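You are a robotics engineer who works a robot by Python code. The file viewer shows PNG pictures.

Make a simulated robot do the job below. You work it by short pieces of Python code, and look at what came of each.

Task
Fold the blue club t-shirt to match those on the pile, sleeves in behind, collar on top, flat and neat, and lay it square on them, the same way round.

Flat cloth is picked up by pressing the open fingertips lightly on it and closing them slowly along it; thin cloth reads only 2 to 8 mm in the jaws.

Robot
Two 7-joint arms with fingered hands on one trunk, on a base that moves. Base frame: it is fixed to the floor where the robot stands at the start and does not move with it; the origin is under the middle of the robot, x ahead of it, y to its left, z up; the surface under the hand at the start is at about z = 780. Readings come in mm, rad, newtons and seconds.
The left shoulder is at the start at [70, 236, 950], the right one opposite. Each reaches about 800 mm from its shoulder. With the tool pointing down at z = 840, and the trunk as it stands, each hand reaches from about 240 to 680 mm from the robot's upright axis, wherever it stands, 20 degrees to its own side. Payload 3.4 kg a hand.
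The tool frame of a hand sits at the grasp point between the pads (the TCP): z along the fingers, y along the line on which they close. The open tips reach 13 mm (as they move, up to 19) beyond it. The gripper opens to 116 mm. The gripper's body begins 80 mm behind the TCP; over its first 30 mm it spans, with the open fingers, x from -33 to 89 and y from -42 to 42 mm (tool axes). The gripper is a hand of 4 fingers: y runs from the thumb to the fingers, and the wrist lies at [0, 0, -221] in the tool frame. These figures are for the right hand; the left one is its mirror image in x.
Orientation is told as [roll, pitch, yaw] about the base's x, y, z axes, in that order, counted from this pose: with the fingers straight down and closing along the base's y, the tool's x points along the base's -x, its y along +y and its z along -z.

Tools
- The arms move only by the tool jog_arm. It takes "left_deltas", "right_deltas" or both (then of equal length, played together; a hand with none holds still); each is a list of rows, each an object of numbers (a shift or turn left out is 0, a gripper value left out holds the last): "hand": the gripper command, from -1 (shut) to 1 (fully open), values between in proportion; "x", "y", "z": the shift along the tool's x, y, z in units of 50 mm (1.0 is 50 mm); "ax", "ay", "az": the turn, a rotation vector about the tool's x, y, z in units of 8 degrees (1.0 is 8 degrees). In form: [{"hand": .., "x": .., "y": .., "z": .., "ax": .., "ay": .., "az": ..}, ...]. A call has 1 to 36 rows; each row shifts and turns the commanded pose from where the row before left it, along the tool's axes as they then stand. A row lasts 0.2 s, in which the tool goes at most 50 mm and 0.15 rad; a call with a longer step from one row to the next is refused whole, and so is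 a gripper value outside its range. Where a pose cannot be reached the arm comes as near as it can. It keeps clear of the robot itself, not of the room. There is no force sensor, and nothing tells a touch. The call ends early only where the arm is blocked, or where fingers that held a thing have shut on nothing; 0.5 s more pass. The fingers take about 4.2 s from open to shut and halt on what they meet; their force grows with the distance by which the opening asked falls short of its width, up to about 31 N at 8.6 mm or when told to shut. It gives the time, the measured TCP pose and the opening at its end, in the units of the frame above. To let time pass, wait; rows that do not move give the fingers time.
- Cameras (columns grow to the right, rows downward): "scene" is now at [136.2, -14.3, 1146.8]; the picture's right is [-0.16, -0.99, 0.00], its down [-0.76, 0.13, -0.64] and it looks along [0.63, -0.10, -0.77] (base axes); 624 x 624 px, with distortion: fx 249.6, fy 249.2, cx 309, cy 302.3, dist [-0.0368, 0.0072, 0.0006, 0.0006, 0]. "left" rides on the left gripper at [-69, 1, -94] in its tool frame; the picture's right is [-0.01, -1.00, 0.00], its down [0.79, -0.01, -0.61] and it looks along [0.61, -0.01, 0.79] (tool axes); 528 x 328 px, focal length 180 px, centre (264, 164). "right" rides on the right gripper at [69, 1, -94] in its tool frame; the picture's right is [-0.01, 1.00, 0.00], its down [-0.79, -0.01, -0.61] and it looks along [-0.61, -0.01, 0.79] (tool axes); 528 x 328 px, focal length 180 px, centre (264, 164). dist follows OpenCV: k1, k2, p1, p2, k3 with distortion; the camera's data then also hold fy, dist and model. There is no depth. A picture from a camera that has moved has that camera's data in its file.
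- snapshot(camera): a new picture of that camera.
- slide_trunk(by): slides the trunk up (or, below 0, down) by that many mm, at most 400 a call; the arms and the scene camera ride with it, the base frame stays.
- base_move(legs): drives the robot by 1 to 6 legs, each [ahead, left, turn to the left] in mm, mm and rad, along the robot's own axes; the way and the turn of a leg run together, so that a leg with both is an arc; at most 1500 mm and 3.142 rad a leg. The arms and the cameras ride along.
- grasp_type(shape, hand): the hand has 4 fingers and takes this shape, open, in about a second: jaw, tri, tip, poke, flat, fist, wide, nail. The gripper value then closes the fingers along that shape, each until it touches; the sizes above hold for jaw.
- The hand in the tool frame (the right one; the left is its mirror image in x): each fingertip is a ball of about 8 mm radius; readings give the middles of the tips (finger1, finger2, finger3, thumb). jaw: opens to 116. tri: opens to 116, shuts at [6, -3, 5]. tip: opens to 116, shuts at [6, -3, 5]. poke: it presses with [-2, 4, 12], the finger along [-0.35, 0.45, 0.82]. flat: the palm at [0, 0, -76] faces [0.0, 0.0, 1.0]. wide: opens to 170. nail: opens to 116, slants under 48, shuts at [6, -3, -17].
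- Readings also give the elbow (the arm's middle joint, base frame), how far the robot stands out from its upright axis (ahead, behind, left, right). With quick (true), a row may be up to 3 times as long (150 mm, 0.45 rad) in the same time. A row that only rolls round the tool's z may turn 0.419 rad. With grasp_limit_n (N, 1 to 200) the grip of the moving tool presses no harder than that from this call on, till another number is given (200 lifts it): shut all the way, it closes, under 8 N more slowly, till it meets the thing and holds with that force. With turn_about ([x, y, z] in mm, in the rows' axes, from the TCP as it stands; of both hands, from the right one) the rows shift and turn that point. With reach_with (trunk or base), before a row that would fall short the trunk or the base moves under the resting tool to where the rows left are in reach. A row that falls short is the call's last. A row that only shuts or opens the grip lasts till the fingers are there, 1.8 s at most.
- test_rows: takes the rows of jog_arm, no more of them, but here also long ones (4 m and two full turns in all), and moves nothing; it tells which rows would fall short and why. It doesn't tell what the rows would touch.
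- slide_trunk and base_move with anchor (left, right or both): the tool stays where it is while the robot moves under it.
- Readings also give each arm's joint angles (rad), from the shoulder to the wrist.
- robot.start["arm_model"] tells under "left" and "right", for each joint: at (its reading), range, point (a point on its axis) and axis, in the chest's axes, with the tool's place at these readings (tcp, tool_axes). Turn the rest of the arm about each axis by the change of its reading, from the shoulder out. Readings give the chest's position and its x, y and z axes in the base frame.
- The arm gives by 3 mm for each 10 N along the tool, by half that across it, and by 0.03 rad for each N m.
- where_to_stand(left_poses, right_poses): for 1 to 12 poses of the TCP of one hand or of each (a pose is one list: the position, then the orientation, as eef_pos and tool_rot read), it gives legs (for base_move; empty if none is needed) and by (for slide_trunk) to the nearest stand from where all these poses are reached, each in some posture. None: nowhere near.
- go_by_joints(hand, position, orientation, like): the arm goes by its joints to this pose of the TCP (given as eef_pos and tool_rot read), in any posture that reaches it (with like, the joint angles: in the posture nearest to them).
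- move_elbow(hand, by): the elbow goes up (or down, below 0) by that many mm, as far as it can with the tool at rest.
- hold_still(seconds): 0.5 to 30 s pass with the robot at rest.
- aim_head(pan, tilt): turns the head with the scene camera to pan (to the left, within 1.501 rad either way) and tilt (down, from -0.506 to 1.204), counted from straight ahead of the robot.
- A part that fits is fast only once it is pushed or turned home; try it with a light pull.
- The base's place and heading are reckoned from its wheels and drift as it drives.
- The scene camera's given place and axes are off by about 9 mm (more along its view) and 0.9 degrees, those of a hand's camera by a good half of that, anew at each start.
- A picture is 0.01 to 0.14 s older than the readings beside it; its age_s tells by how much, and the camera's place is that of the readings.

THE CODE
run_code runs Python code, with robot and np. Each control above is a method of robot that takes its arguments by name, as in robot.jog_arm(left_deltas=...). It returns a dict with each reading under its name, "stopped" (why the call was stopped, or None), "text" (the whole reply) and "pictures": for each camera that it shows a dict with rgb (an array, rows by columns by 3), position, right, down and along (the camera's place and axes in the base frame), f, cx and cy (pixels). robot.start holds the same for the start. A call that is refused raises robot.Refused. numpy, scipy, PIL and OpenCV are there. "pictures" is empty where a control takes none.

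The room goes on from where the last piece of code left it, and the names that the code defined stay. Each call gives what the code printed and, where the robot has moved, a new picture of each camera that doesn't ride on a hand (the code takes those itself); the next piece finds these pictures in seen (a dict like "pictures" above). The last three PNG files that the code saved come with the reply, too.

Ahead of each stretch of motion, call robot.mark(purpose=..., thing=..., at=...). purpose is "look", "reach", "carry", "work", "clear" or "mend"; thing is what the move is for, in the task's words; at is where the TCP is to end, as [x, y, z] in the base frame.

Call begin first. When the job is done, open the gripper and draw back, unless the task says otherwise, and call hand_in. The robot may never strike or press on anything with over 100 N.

Request:
begin()

```text
The code runs in /workdir/runs/start0.
clock: 0.0
left_eef_pos: [449.5, 148.5, 1057.0]
left_tool_rot: [0.002, 0.002, 0.0]
left_width: 116.0
left_shape: jaw
left_fingertips: [[-18.9, 66.1, 4.9], [18.7, 66.1, 5.4], [18.7, -65.3, 5.1], [-18.6, -65.8, 5.1]]
left_joint angles: [2.698, 0.318, -2.292, 1.204, -0.553, 1.815, -0.963]
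left_elbow: [202.0, 301.0, 1183.0]
right_eef_pos: [367.6, -185.3, 1050.2]
right_tool_rot: [0.0, 0.002, -0.002]
right_width: 116.0
right_shape: jaw
right_fingertips: [[18.9, 66.7, 5.0], [-18.9, 64.8, 4.4], [-18.7, -66.2, 5.1], [19.2, -66.2, 5.3]]
right_joint angles: [2.78, 0.667, -2.079, 1.618, -0.667, 1.873, 2.421]
right_elbow: [164.0, -385.0, 1161.0]
trunk travel left (down, up): [-457.0, 483.0]
robot x, y, heading: [2.2, -0.9, -0.001]
stands out: [540.0, 260.0, 380.0, 460.0]
chest position: [2.1, -0.3, 949.8]
chest axes: [[1.0, 0.0, -0.0022], [0.0, 1.0, 0.0003], [0.0022, -0.0003, 1.0]]
head pan, tilt: [-0.164, 0.88]
at 0 s; pictures: scene
```

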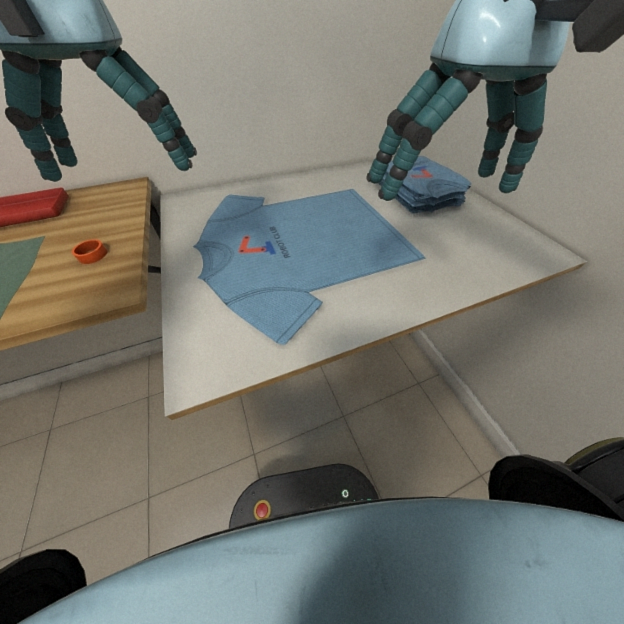

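```python
import cv2, json
from PIL import Image
print(robot.start.keys())
print(robot.start['text'])
print(robot.start['arm_model'])
P={}
for c in ['scene','left','right']:
    r=robot.snapshot(camera=c)
    p=r['pictures'][c]; P[c]=p
    print({k:v for k,v in p.items() if k!='rgb'})
    im=Image.fromarray(p['rgb']); im=im.resize((im.width*2,im.height*2),Image.LANCZOS); im.save(c+'.png')
```

```text
dict_keys(['stopped', 'text', 'clock', 'left_eef_pos', 'left_tool_rot', 'left_width', 'left_shape', 'left_fingertips', 'left_joint angles', 'left_elbow', 'right_eef_pos', 'right_tool_rot', 'right_width', 'right_shape', 'right_fingertips', 'right_joint angles', 'right_elbow', 'trunk travel left (down, up)', 'robot x, y, heading', 'stands out', 'chest position', 'chest axes', 'head pan, tilt', 'pictures', 'arm_model'])
clock: 0.0
left_eef_pos: [449.5, 148.5, 1057.0]
left_tool_rot: [0.002, 0.002, 0.0]
left_width: 116.0
left_shape: jaw
left_fingertips: [[-18.9, 66.1, 4.9], [18.7, 66.1, 5.4], [18.7, -65.3, 5.1], [-18.6, -65.8, 5.1]]
left_joint angles: [2.698, 0.318, -2.292, 1.204, -0.553, 1.815, -0.963]
left_elbow: [202.0, 301.0, 1183.0]
right_eef_pos: [367.6, -185.3, 1050.2]
right_tool_rot: [0.0, 0.002, -0.002]
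right_width: 116.0
right_shape: jaw
right_fingertips: [[18.9, 66.7, 5.0], [-18.9, 64.8, 4.4], [-18.7, -66.2, 5.1], [19.2, -66.2, 5.3]]
right_joint angles: [2.78, 0.667, -2.079, 1.618, -0.667, 1.873, 2.421]
right_elbow: [164.0, -385.0, 1161.0]
trunk travel left (down, up): [-457.0, 483.0]
robot x, y, heading: [2.2, -0.9, -0.001]
stands out: [540.0, 260.0, 380.0, 460.0]
chest position: [2.1, -0.3, 949.8]
chest axes: [[1.0, 0.0, -0.0022], [0.0, 1.0, 0.0003], [0.0022, -0.0003, 1.0]]
head pan, tilt: [-0.164, 0.88]
{'left': {'at': [2.69793, 0.31817, -2.29144, 1.2041, -0.55275, 1.81444, -0.9636], 'range': [[-1.15192, 2.96706], [-0.40143, 2.56563], [-2.56563, 2.56563], [0.03491, 2.51327], [-2.86234, 2.86234], [-2.00713, 2.00713], [-3.00197, 3.00197]], 'point': [[67.9, 169.5, 0.2], [67.9, 236.4, 0.2], [101.2, 262.1, 70.6], [198.9, 301.5, 233.0], [279.9, 263.4, 280.3], [444.2, 149.1, 330.5], [444.4, 149.1, 275.5]], 'axis': [[0.0, -1.0, 0.0003], [-0.9041, 0.0001, 0.4273], [-0.4058, -0.313, -0.8587], [0.5912, 0.6266, -0.5078], [-0.7962, 0.554, -0.2432], [0.5708, 0.8211, 0.0017], [-0.0026, -0.0003, 1.0]], 'slides': [False, False, False, False, False, False, False], 'tcp': [444.8, 149.2, 109.1], 'tool_axes': [[-1.0, 0.0002, -0.0026], [0.0002, 1.0, 0.0003], [0.0026, 0.0003, -1.0]]}, 'right': {'at': [2.78101, 0.66602, -2.07939, 1.61862, -0.66672, 1.87221, 2.42007], 'range': [[-1.15192, 2.96706], [-0.40143, 2.56563], [-2.56563, 2.56563], [0.03491, 2.51327], [-2.86234, 2.86234], [-2.00713, 2.00713], [-3.00197, 3.00197]], 'point': [[67.9, -168.9, 0.3], [67.9, -235.8, 0.3], [90.5, -286.5, 60.7], [161.8, -385.0, 211.3], [231.9, -332.3, 261.9], [362.2, -184.6, 323.6], [362.4, -184.6, 268.6]], 'axis': [[0.0, -1.0, 0.0003], [0.9365, -0.0001, -0.3507], [0.2758, -0.6176, 0.7365], [-0.7124, 0.3831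, 0.588], [0.6313, 0.7157, 0.2987], [-0.7493, 0.6622, -0.0028], [0.0034, -0.0004, -1.0]], 'slides': [False, False, False, False, False, False, False], 'tcp': [363.0, -184.6, 102.1], 'tool_axes': [[-1.0, 0.0023, -0.0034], [0.0023, 1.0, -0.0004], [0.0034, -0.0004, -1.0]]}}
{'position': array([ 136.2,  -14.3, 1146.8]), 'right': array([-1.641e-01, -9.864e-01,  1.000e-04]), 'down': array([-0.7615,  0.1266, -0.6357]), 'along': array([ 0.627 , -0.1043, -0.772 ]), 'f': 249.6, 'cx': 309.0, 'cy': 302.3, 'fy': 249.2, 'dist': array([-0.0368,  0.0072,  0.0006,  0.0006,  0.    ]), 'model': 'radial', 'age_s': 0.026}
{'position': array([ 519.4,  148.8, 1151.6]), 'right': array([ 9.e-03, -1.e+00, -3.e-04]), 'down': array([-0.7944, -0.0075,  0.6074]), 'along': array([-0.6074, -0.0052, -0.7944]), 'f': 179.7, 'cx': 264.0, 'cy': 164.0, 'age_s': 0.028}
{'position': array([ 298.7, -184.2, 1144.7]), 'right': array([ 1.100e-02,  9.999e-01, -3.000e-04]), 'down': array([ 0.7949, -0.0085,  0.6067]), 'along': array([ 0.6067, -0.0069, -0.7949]), 'f': 179.7, 'cx': 264.0, 'cy': 164.0, 'age_s': 0.024}
at 0 s; pictures: scene.png, left.png, right.png
```

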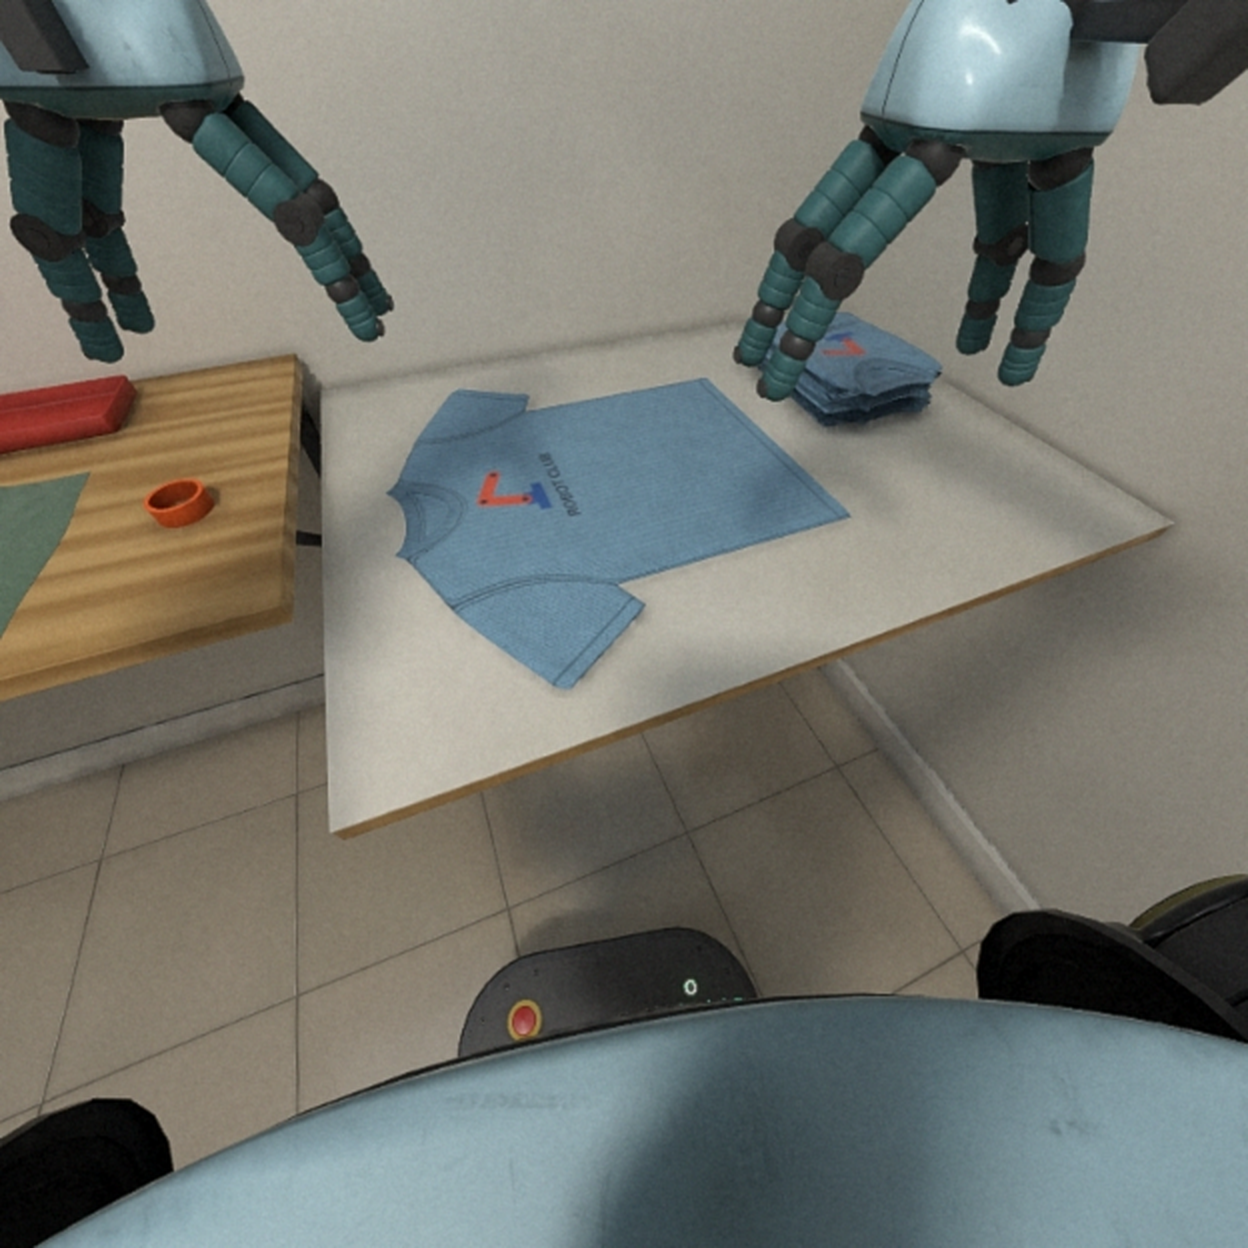

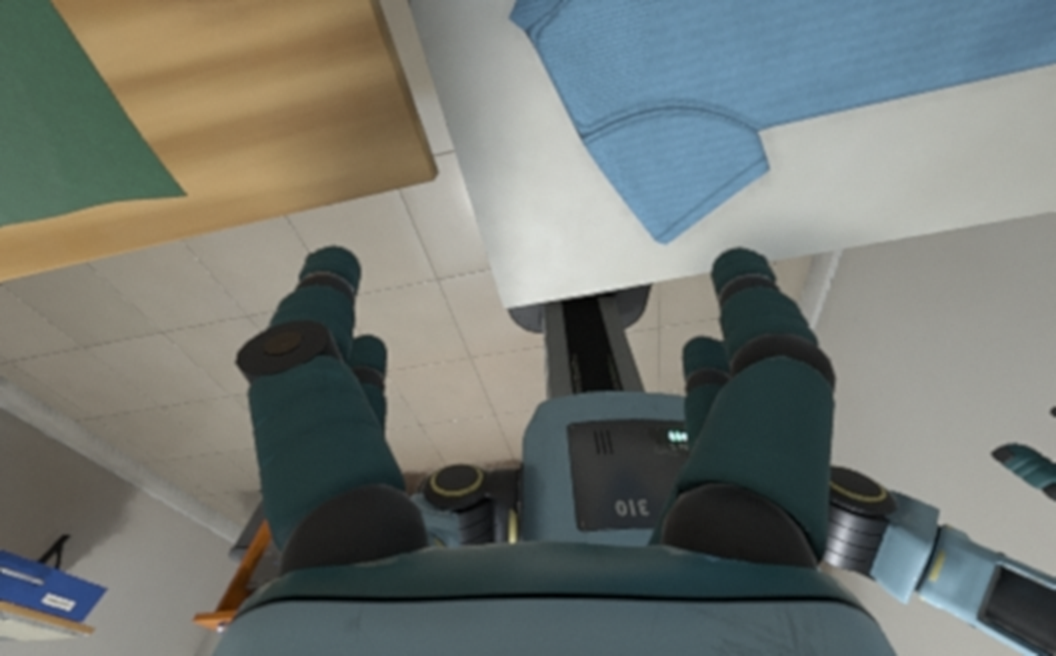

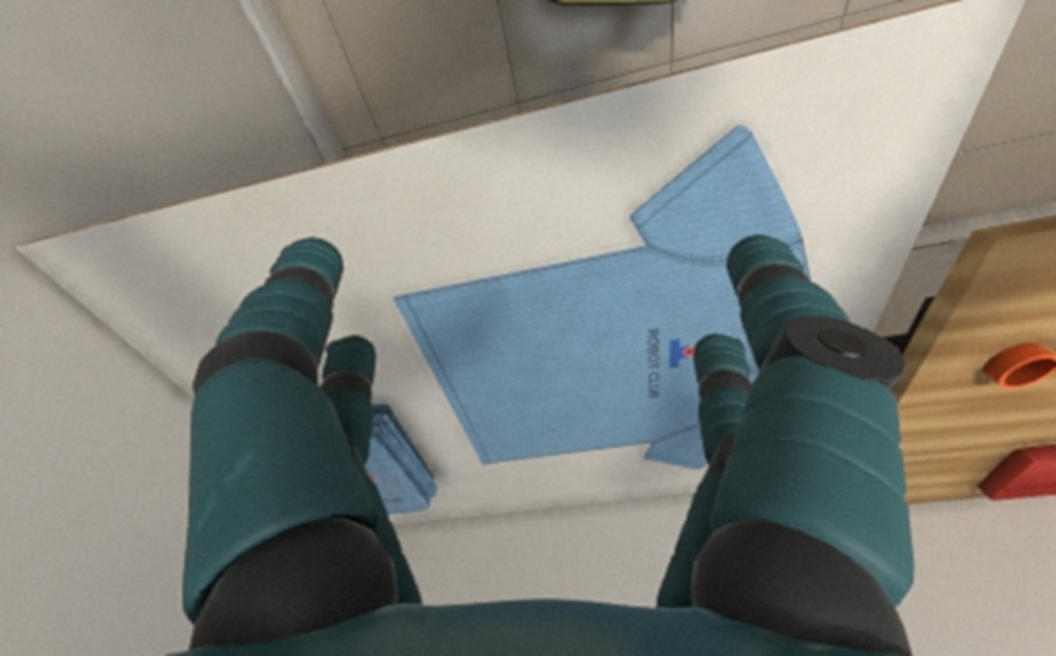

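```python
def ray(p,u,v):
    fx=p['f']; fy=p.get('fy',fx)
    if 'dist' in p and p['dist'] is not None:
        K=np.array([[fx,0,p['cx']],[0,fy,p['cy']],[0,0,1.]])
        x,y=cv2.undistortPoints(np.array([[[u,v]]],float),K,np.array(p['dist'],float))[0,0]
    else:
        x=(u-p['cx'])/fx; y=(v-p['cy'])/fy
    d=np.array(p['along'])+x*np.array(p['right'])+y*np.array(p['down'])
    return d/np.linalg.norm(d)
def onz(p,u,v,z=780):
    d=ray(p,u,v); o=np.array(p['position'],float)
    return o+d*(z-o[2])/d[2]
def proj(p,X):
    X=np.asarray(X,float)-np.array(p['position'])
    w=X@np.array(p['along']); w=np.where(w<1,np.nan,w)
    x=X@np.array(p['right'])/w; y=X@np.array(p['down'])/w
    if 'dist' in p and p['dist'] is not None:
        k1,k2,p1,p2,k3=p['dist']; r2=x*x+y*y
        g=1+k1*r2+k2*r2**2+k3*r2**3
        x,y=x*g+2*p1*x*y+p2*(r2+2*x*x), y*g+p1*(r2+2*y*y)+2*p2*x*y
    return np.stack([p['cx']+p['f']*x,p['cy']+p.get('fy',p['f'])*y],-1)
def ortho(p,name,z=780,xr=(200,1050),yr=(-750,350),s=1.0,grid=50):
    xs=np.arange(xr[1],xr[0],-1/s); ys=np.arange(yr[1],yr[0],-1/s)
    Y,X=np.meshgrid(ys,xs)
    uv=proj(p,np.stack([X,Y,np.full_like(X,z)],-1))
    uv=np.nan_to_num(uv,nan=-1).astype(np.float32)
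    im=cv2.remap(p['rgb'],uv[...,0],uv[...,1],cv2.INTER_CUBIC)
    im=np.ascontiguousarray(im)
    if grid:
        ov=im.copy()
        for x in range(int(np.ceil(xr[0]/grid))*grid,xr[1]+1,grid):
            r=int((xr[1]-x)*s); cv2.line(ov,(0,r),(im.shape[1],r),(255,255,0),1)
        for y in range(int(np.ceil(yr[0]/grid))*grid,yr[1]+1,grid):
            c=int((yr[1]-y)*s); cv2.line(ov,(c,0),(c,im.shape[0]),(255,255,0),1)
        im=cv2.addWeighted(ov,0.3,im,0.7,0)
        for x in range(int(np.ceil(xr[0]/grid))*grid,xr[1]+1,grid):
            cv2.putText(im,str(x),(2,int((xr[1]-x)*s)-2),0,0.4,(255,0,0),1)
        for y in range(int(np.ceil(yr[0]/grid))*grid,yr[1]+1,grid):
            cv2.putText(im,str(y),(int((yr[1]-y)*s)+2,12),0,0.4,(255,0,0),1)
    if name: Image.fromarray(im).save(name)
    return im
ortho(P['scene'],'o_scene.png',yr=(-850,350),xr=(150,1050))
ortho(P['right'],'o_right.png',yr=(-850,350),xr=(150,1050))
im=Image.fromarray(P['scene']['rgb']).crop((350,130,500,240)).resize((1200,880),Image.LANCZOS); im.save('pile.png')
```

```text
at 0 s; pictures: o_scene.png, o_right.png, pile.png
```

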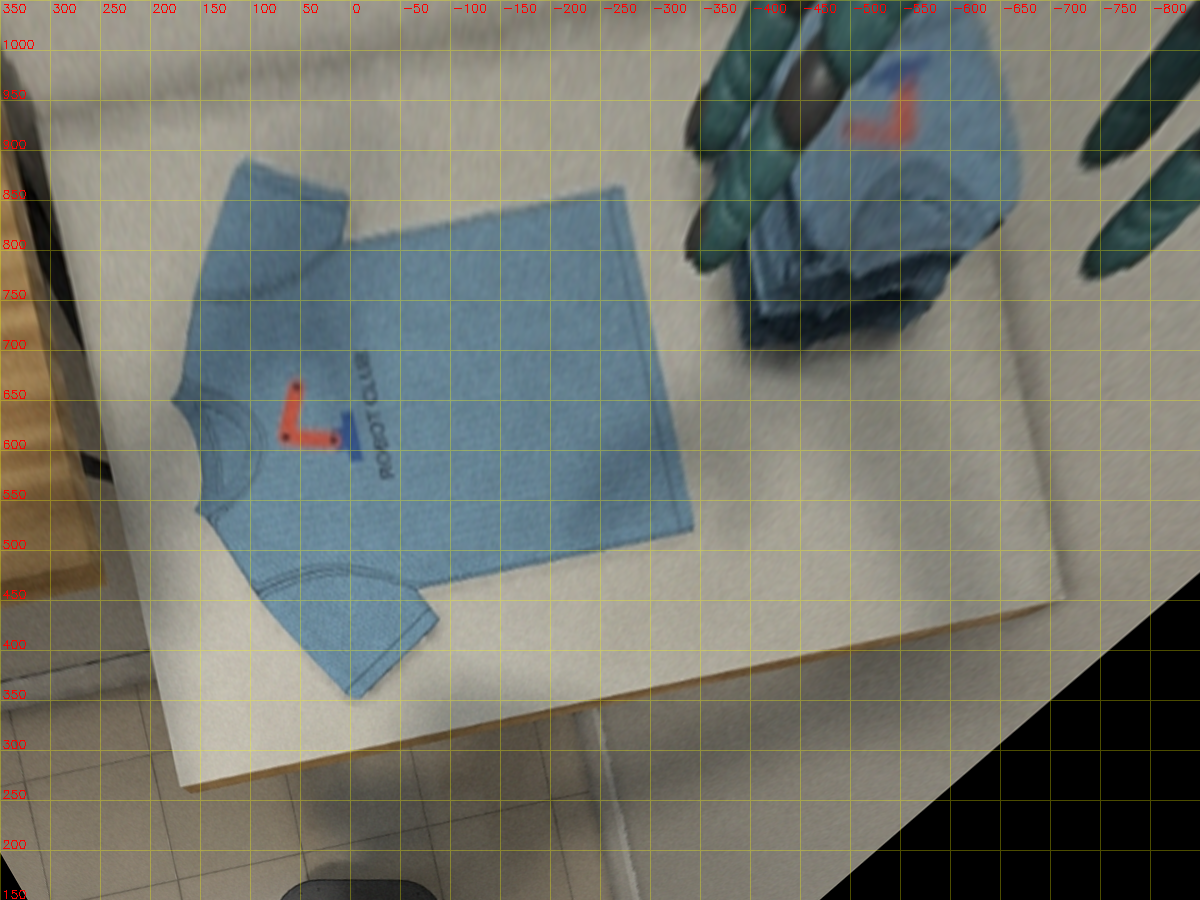

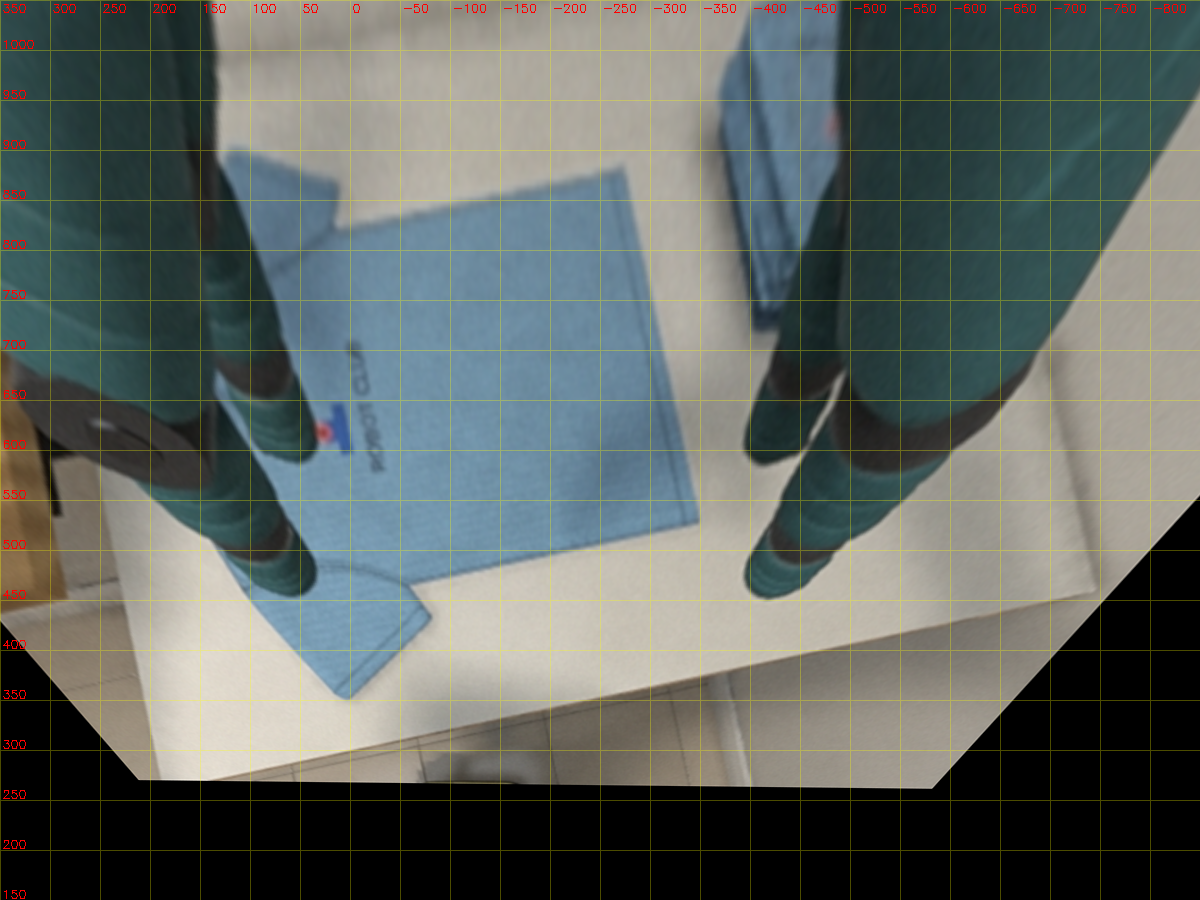

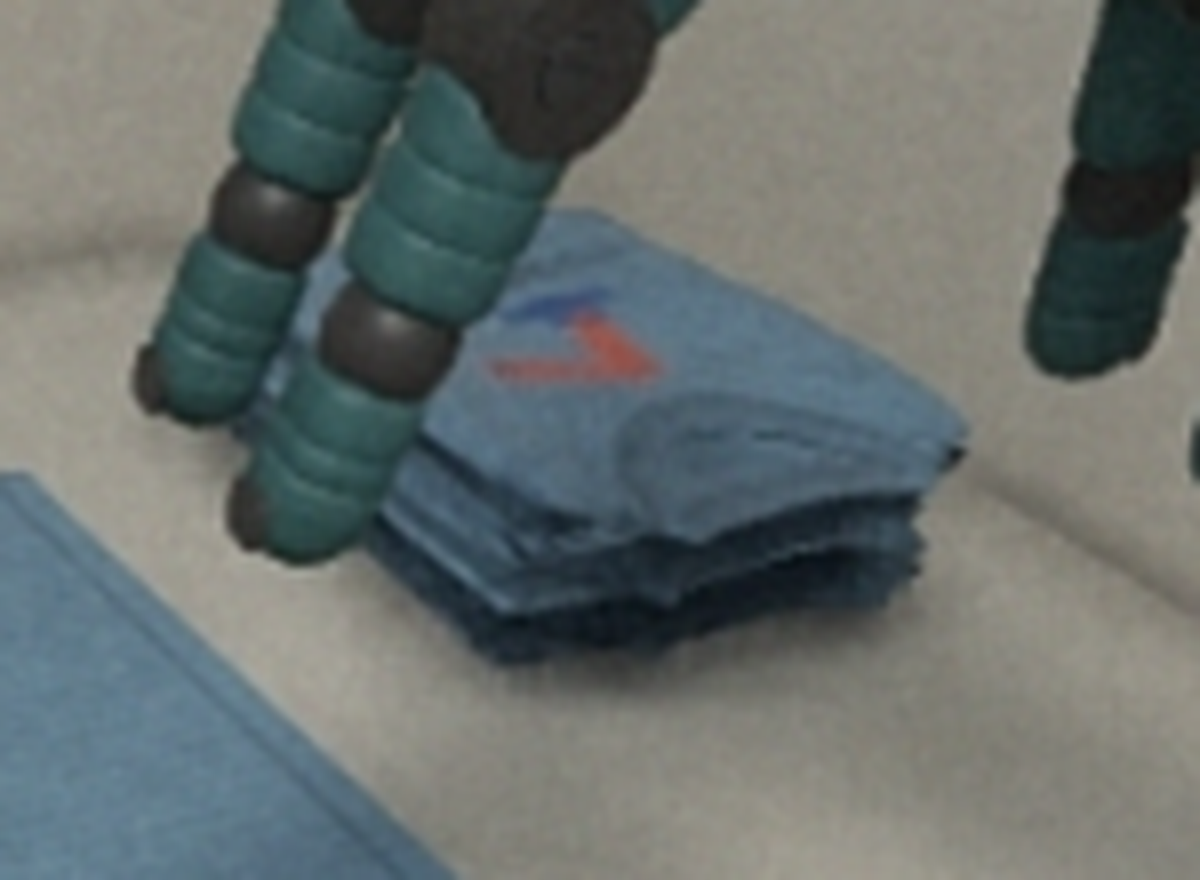

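```python
import os
print(os.cpu_count())
def tri(obs):
    A=np.zeros((3,3));b=np.zeros(3)
    for p,u,v in obs:
        d=ray(p,u,v);M=np.eye(3)-np.outer(d,d);A+=M;b+=M@np.array(p['position'])
    X=np.linalg.solve(A,b)
    return X.round(1),[ (proj(p,X)-[u,v]).round(1).tolist() for p,u,v in obs]
def h(x): return (x+0.5)/2-0.5
S,L,R=P['scene'],P['left'],P['right']
pts={'sleeve_tip':[(S,565,689),(L,664,244),(R,743,124)],
'sleeve_low':[(S,646,604),(L,770,168),(R,631,217)],
'underarm':[(S,619,583),(L,759,130),(R,646,246)],
'hem_near':[(S,850,516),(R,394,297)],
'hem_far':[(S,706,378),(R,484,464)],
'tabNL':[(S,331,832),(L,508,308)],
'tabNR':[(S,1172,522),(R,18,247)],
'collar_near':[(S,396,554),(L,510,17)],
'pileNL':[(S,825,425),(R,385,404)]}
for k,o in pts.items():
    print(k,*tri([(p,h(u),h(v)) for p,u,v in o]), [onz(p,h(u),h(v))[:2].round().tolist() for p,u,v in o])
def ony(p,u,v,y=0):
    d=ray(p,u,v); o=np.array(p['position'],float)
    return (o+d*(y-o[1])/d[1]).round()
for n,(u,v) in {'chest bottom':(622,394),'col top':(600,390),'col low':(587,300),'panel':(640,425),'310':(635,508)}.items():
    print(n,ony(L,h(u),h(v)))
print('base front',onz(S,h(610),h(935),250),onz(S,h(610),h(935),200))
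Image.fromarray(L['rgb']).crop((200,110,420,300)).resize((1100,950),Image.LANCZOS).save('a.png')
Image.fromarray(R['rgb']).crop((160,180,260,280)).resize((900,900),Image.LANCZOS).save('b.png')
Image.fromarray(S['rgb']).crop((180,180,340,360)).resize((1120,1260),Image.LANCZOS).save('c.png')
```

```text
2
sleeve_tip [351.5  -0.9 782.8] [[-2.5, -0.5], [-0.4, 1.6], [-3.4, 1.2]] [[352.0, -5.0], [354.0, -2.0], [350.0, 6.0]]
sleeve_low [432.  -85.2 782.2] [[-2.5, -0.7], [-0.2, 1.1], [-2.2, -0.3]] [[431.0, -90.0], [433.0, -86.0], [433.0, -80.0]]
underarm [464.3 -63.7 780.5] [[-2.9, -0.7], [0.4, 1.0], [-2.2, -0.5]] [[462.0, -69.0], [466.0, -62.0], [466.0, -59.0]]
hem_near [ 536.  -354.9  765.6] [[-0.5, -0.2], [-0.4, -0.3]] [[520.0, -343.0], [528.0, -348.0]]
hem_far [ 870.4 -271.6  781.1] [[-0.9, -1.7], [-0.6, -1.5]] [[861.0, -272.0], [882.0, -270.0]]
tabNL [264.8 171.9 775.9] [[-0.5, 0.2], [0.2, -0.1]] [[264.0, 169.0], [267.0, 172.0]]
tabNR [ 469.1 -759.9  761.4] [[3.9, -0.6], [5.0, 0.5]] [[453.0, -713.0], [459.0, -742.0]]
collar_near [543.7 160.3 776.4] [[-1.8, 0.7], [2.2, -1.2]] [[541.0, 155.0], [542.0, 164.0]]
pileNL [ 747.4 -423.7  753.9] [[-0.4, -0.3], [-0.3, -0.4]] [[705.0, -397.0], [719.0, -407.0]]
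chest bottom [101.   0. 770.]
col top [-18.   0. 651.]
col low [ 37.   0. 403.]
panel [136.   0. 856.]
310 [ 31.   0. 912.]
base front [225.00386649 -15.80029186 250.        ] [229.95501873 -15.88393881 200.        ]
at 0 s; pictures: a.png, b.png, c.png
```

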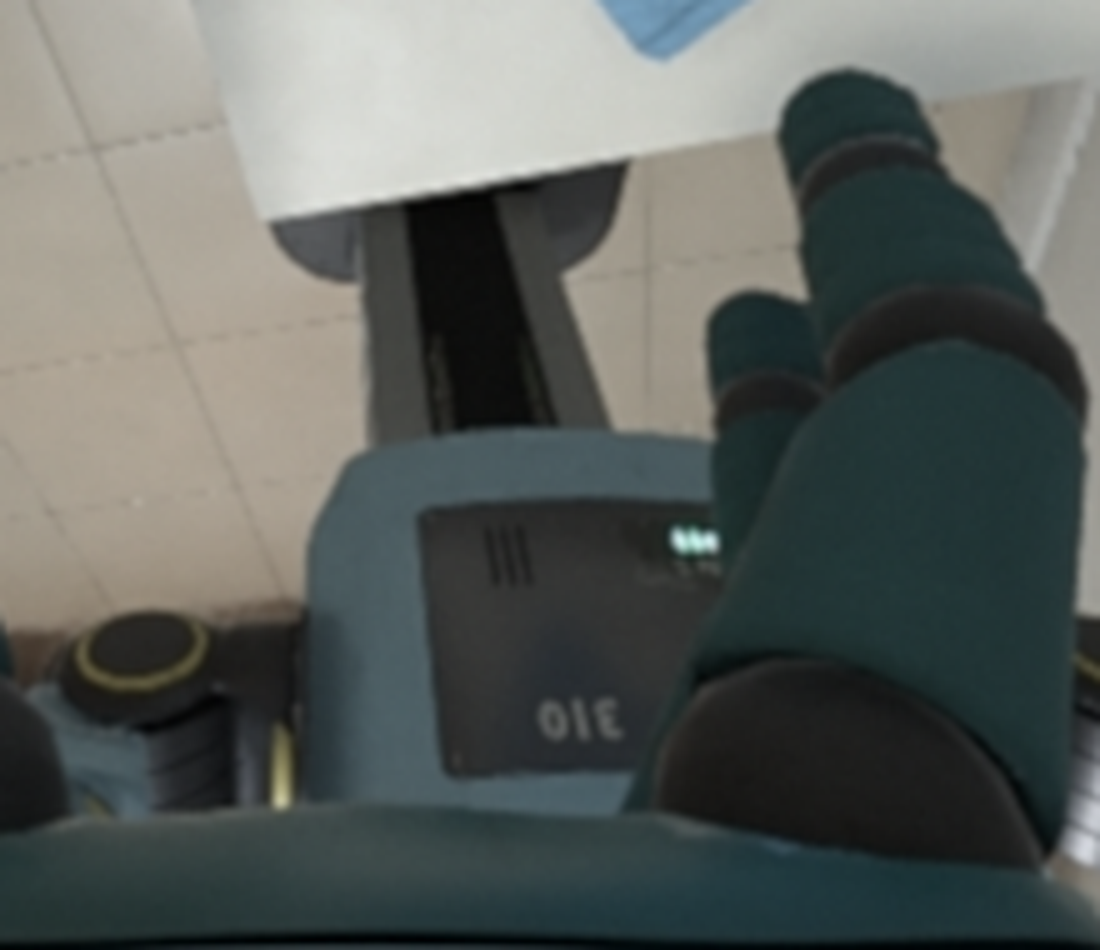

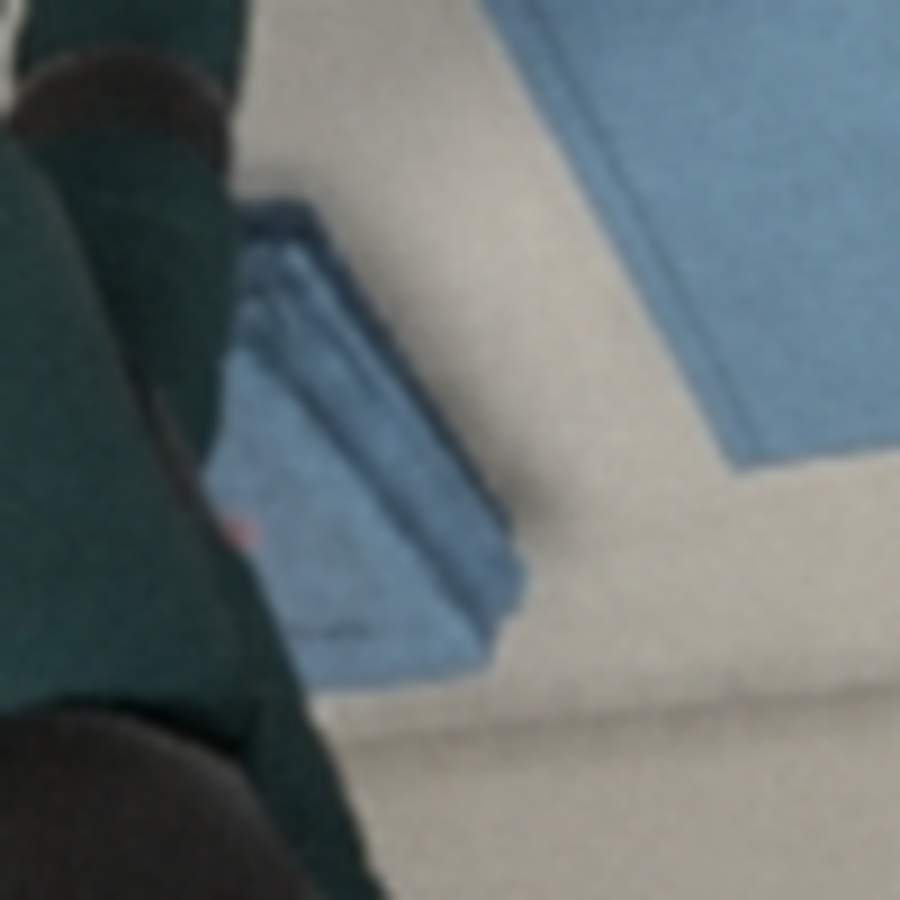

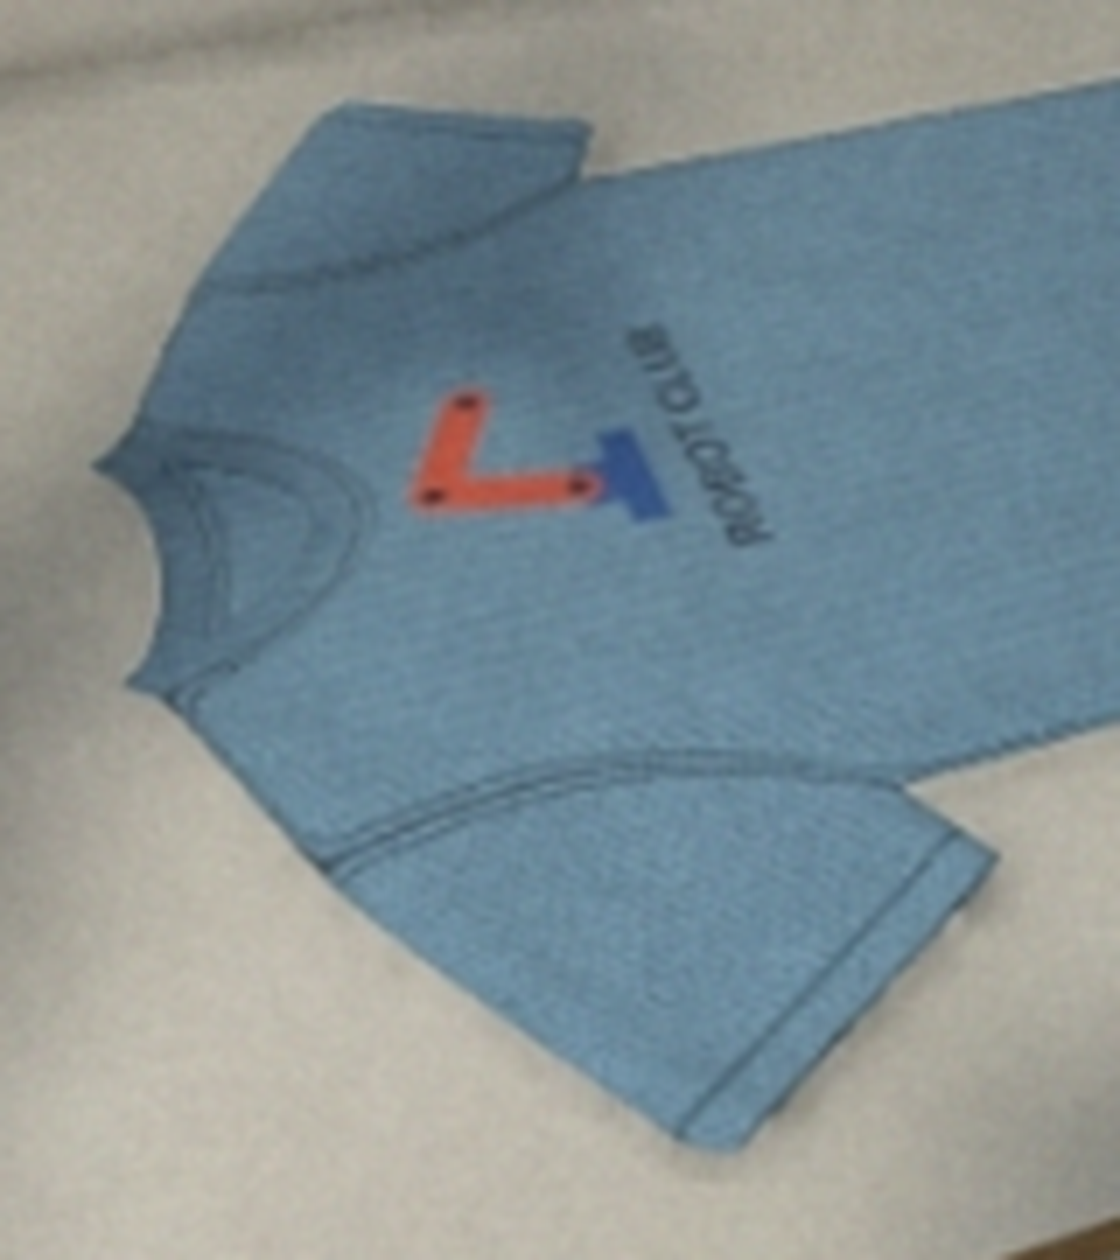

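```python
from scipy.spatial.transform import Rotation as Rot, Slerp
from scipy.optimize import least_squares
R0=np.diag([-1.,1,-1])
def Rrpy(r): return Rot.from_euler('xyz',r).as_matrix()@R0
def rpyR(R): return Rot.from_matrix(R@R0).as_euler('xyz')
def Rz(a): return Rot.from_rotvec([0,0,a]).as_matrix()
def Rax(ax,a): ax=np.array(ax,float); return Rot.from_rotvec(ax/np.linalg.norm(ax)*a).as_matrix()
AM=robot.start['arm_model']
def fk(side,q):
    m=AM[side]; Rm=np.eye(3); t=np.zeros(3); pts=[]
    for i in range(7):
        p=np.array(m['point'][i]); pts.append(Rm@p+t)
        Ri=Rax(m['axis'][i],q[i]-m['at'][i])
        t=t+Rm@(p-Ri@p); Rm=Rm@Ri
    return Rm@np.array(m['tcp'])+t, Rm@np.array(m['tool_axes']).T, np.array(pts)
def ik(side,pos,R,q0,chest=(0,0,950),head=0,w=3):
    Rc=Rz(head); p=Rc.T@(np.array(pos)-chest); Rr=Rc.T@R
    rg=np.array(AM[side]['range']); lo=rg[:,0]+0.03; hi=rg[:,1]-0.03
    q0=np.clip(q0,lo+1e-3,hi-1e-3)
    def f(q):
        a,b,_=fk(side,q)
        return np.r_[a-p,200*Rot.from_matrix(b@Rr.T).as_rotvec(),w*0.3*(q-q0)]
    s=least_squares(f,q0,bounds=(lo,hi))
    return s.x,np.linalg.norm(s.fun[:3]),np.linalg.norm(s.fun[3:6])/200
TH=np.radians(11.4)
U=np.array([np.cos(TH),np.sin(TH),0]);V=np.array([-np.sin(TH),np.cos(TH),0]);Z=np.array([0,0,1.])
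def T(u,v,z): return U*u+V*v+Z*z
def iT(p): p=np.asarray(p,float); return np.stack([p@U,p@V,p[...,2]],-1)
def Rside(tilt=0): # closing along u; tilt>0: fingers point away from the robot
    return Rax(V,-np.radians(tilt))@Rz(TH+np.pi/2)@R0
np.set_printoptions(precision=2,suppress=True,linewidth=160)
for cz in (1020,1100):
  for su,seq in ((50,[(526,797,0),(690,1000,20),(450,800,45)]),(150,[(635,797,0),(450,1000,0),(635,800,-35)])):
    for side,v in (('left',-8),('right',-408)):
        q=np.array(AM[side]['at']); q[6]+= 1.57 if side=='left' else -1.57
        for u,z,t in seq:
            q,e,er=ik(side,T(u,v,z),Rside(t),q,T(su,-205,cz),TH)
            print(cz,su,side,(u,z,t),q,round(e,1),round(er,3),fk(side,q)[2][3].round())
```

```text
1020 50 left (526, 797, 0) [ 2.3   0.54 -2.54  1.77 -0.98  1.02  0.75] 0.0 0.0 [265. 362. 144.]
1020 50 left (690, 1000, 20) [ 2.3   0.32 -2.36  1.02 -0.89  1.27  0.44] 0.0 0.0 [279. 303. 163.]
1020 50 left (450, 800, 45) [ 1.9   1.02 -2.13  2.48 -2.38  1.31  1.65] 35.2 0.13 [227. 457.  38.]
1020 50 right (526, 797, 0) [ 2.19  0.67 -2.37  1.77 -1.14  1.13  0.81] 0.0 0.0 [ 265. -389.  116.]
1020 50 right (690, 1000, 20) [ 2.23  0.39 -2.19  1.02 -1.05  1.33  0.48] 0.0 0.0 [ 284. -317.  149.]
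1020 50 right (450, 800, 45) [ 1.74  1.11 -1.97  2.48 -2.4   1.33  1.55] 36.3 0.133 [ 213. -469.   15.]
1020 150 left (635, 797, 0) [ 2.28  0.52 -2.54  1.73 -0.96  1.02  0.73] 0.0 0.0 [270. 357. 143.]
1020 150 left (450, 1000, 0) [ 2.94  0.93 -2.28  2.22 -0.73  1.59  1.01] 0.0 0.0 [122. 443. 173.]
1020 150 left (635, 800, -35) [ 1.8   0.28 -2.31  0.88 -0.7   1.81  0.39] 0.0 0.0 [334. 291.  44.]
1020 150 right (635, 797, 0) [ 2.17  0.65 -2.37  1.73 -1.13  1.14  0.79] 0.0 0.0 [ 269. -385.  114.]
1020 150 right (450, 1000, 0) [ 2.79  1.02 -2.12  2.22 -0.79  1.68  1.07] 0.0 0.0 [ 138. -456.  149.]
1020 150 right (635, 800, -35) [ 1.76  0.32 -2.2   0.88 -0.81  1.84  0.42] 0.0 0.0 [ 333. -301.   35.]
1100 50 left (526, 797, 0) [ 2.09  0.52 -2.54  1.73 -1.12  0.88  0.83] 0.0 0.0 [293. 358. 102.]
1100 50 left (690, 1000, 20) [ 2.21  0.4  -2.34  1.2  -1.03  1.1   0.56] 0.0 0.0 [289. 323. 140.]
1100 50 left (450, 800, 45) [ 1.9   0.86 -2.54  2.48 -2.83  1.23  2.05] 10.2 0.051 [257. 432.  40.]
1100 50 right (526, 797, 0) [ 2.02  0.62 -2.42  1.73 -1.24  0.97  0.86] 0.0 0.0 [ 288. -379.   82.]
1100 50 right (690, 1000, 20) [ 2.15  0.46 -2.23  1.2  -1.14  1.16  0.58] 0.0 0.0 [ 291. -336.  127.]
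1100 50 right (450, 800, 45) [ 1.9   0.9  -2.54  2.48 -2.83  1.21  2.01] 11.2 0.058 [ 248. -440.   37.]
1100 150 left (635, 797, 0) [ 2.08  0.5  -2.54  1.69 -1.09  0.89  0.79] 0.0 0.0 [296. 353. 100.]
1100 150 left (450, 1000, 0) [ 2.86  0.97 -2.4   2.4  -0.91  1.39  1.07] 0.0 0.0 [136. 451. 158.]
1100 150 left (635, 800, -35) [ 1.62  0.22 -2.31  0.75 -0.75  1.71  0.33] 0.0 0.0 [340. 276.  -6.]
1100 150 right (635, 797, 0) [ 2.    0.6  -2.42  1.69 -1.22  0.98  0.83] 0.0 0.0 [ 292. -374.   80.]
1100 150 right (450, 1000, 0) [ 2.65  1.1  -2.19  2.4  -1.    1.52  1.14] 0.0 0.0 [ 151. -469.  121.]
1100 150 right (635, 800, -35) [ 1.57  0.27 -2.17  0.75 -0.89  1.75  0.36] 0.0 0.0 [ 338. -286.  -15.]
at 0 s; pictures: none, as the robot has not moved
```

```python
LOG=[]
def snap(tag,cams=('scene','left','right')):
    d={}
    for c in cams:
        r=robot.snapshot(camera=c); d[c]=r['pictures'][c]
    d['r']={k:v for k,v in r.items() if k not in('pictures','text')}
    SN[tag]=d; return d
SN={'s0':dict(P,r={k:v for k,v in robot.start.items() if k not in('pictures','text')})}
def show(r,keys=('clock','stopped','left_eef_pos','left_tool_rot','left_width','right_eef_pos','right_tool_rot','right_width','robot x, y, heading','chest position')):
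    for k in keys: print(k,r.get(k))
def leg_to(r,x,y,hd):
    x0,y0,h0=r['robot x, y, heading']; th=hd-h0
    d=Rz(-h0)[:2,:2]@np.array([x-x0,y-y0])
    if abs(th)>1e-4:
        Vm=np.array([[np.sin(th),-(1-np.cos(th))],[1-np.cos(th),np.sin(th)]])/th
        d=np.linalg.solve(Vm,d)
    return [float(d[0]),float(d[1]),float(th)]
def big(p,name,k=2,box=None):
    im=Image.fromarray(p['rgb'])
    if box: im=im.crop(box)
    im.resize((int(im.width*k),int(im.height*k)),Image.LANCZOS).save(name)
st=T(30,-205,0)
robot.mark(purpose='reach',thing='blue club t-shirt',at=T(526,-10,800).round().tolist())
r=robot.base_move(legs=[leg_to(robot.start,st[0],st[1],TH)]); show(r)
snap('s1')
r=robot.slide_trunk(by=120); show(r); last=r
snap('s2')
big(SN['s1']['scene'],'a.png');big(SN['s2']['scene'],'b.png');big(SN['s2']['right'],'c.png')
```

```text
clock 2.3
stopped None
left_eef_pos [479.0, 36.7, 1056.9]
left_tool_rot [0.002, 0.003, 0.199]
left_width 116.0
right_eef_pos [464.8, -306.3, 1050.4]
right_tool_rot [0.0, 0.002, 0.197]
right_width 116.0
robot x, y, heading [69.1, -198.1, 0.201]
chest position [70.0, -197.6, 949.8]
clock 4.2
stopped None
left_eef_pos [478.6, 36.5, 1176.1]
left_tool_rot [0.002, 0.003, 0.199]
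left_width 116.0
right_eef_pos [464.5, -306.8, 1169.6]
right_tool_rot [0.0, 0.002, 0.197]
right_width 116.0
robot x, y, heading [69.1, -198.1, 0.201]
chest position [70.1, -197.8, 1069.8]
at 4 s; pictures: scene, a.png, b.png, c.png
```

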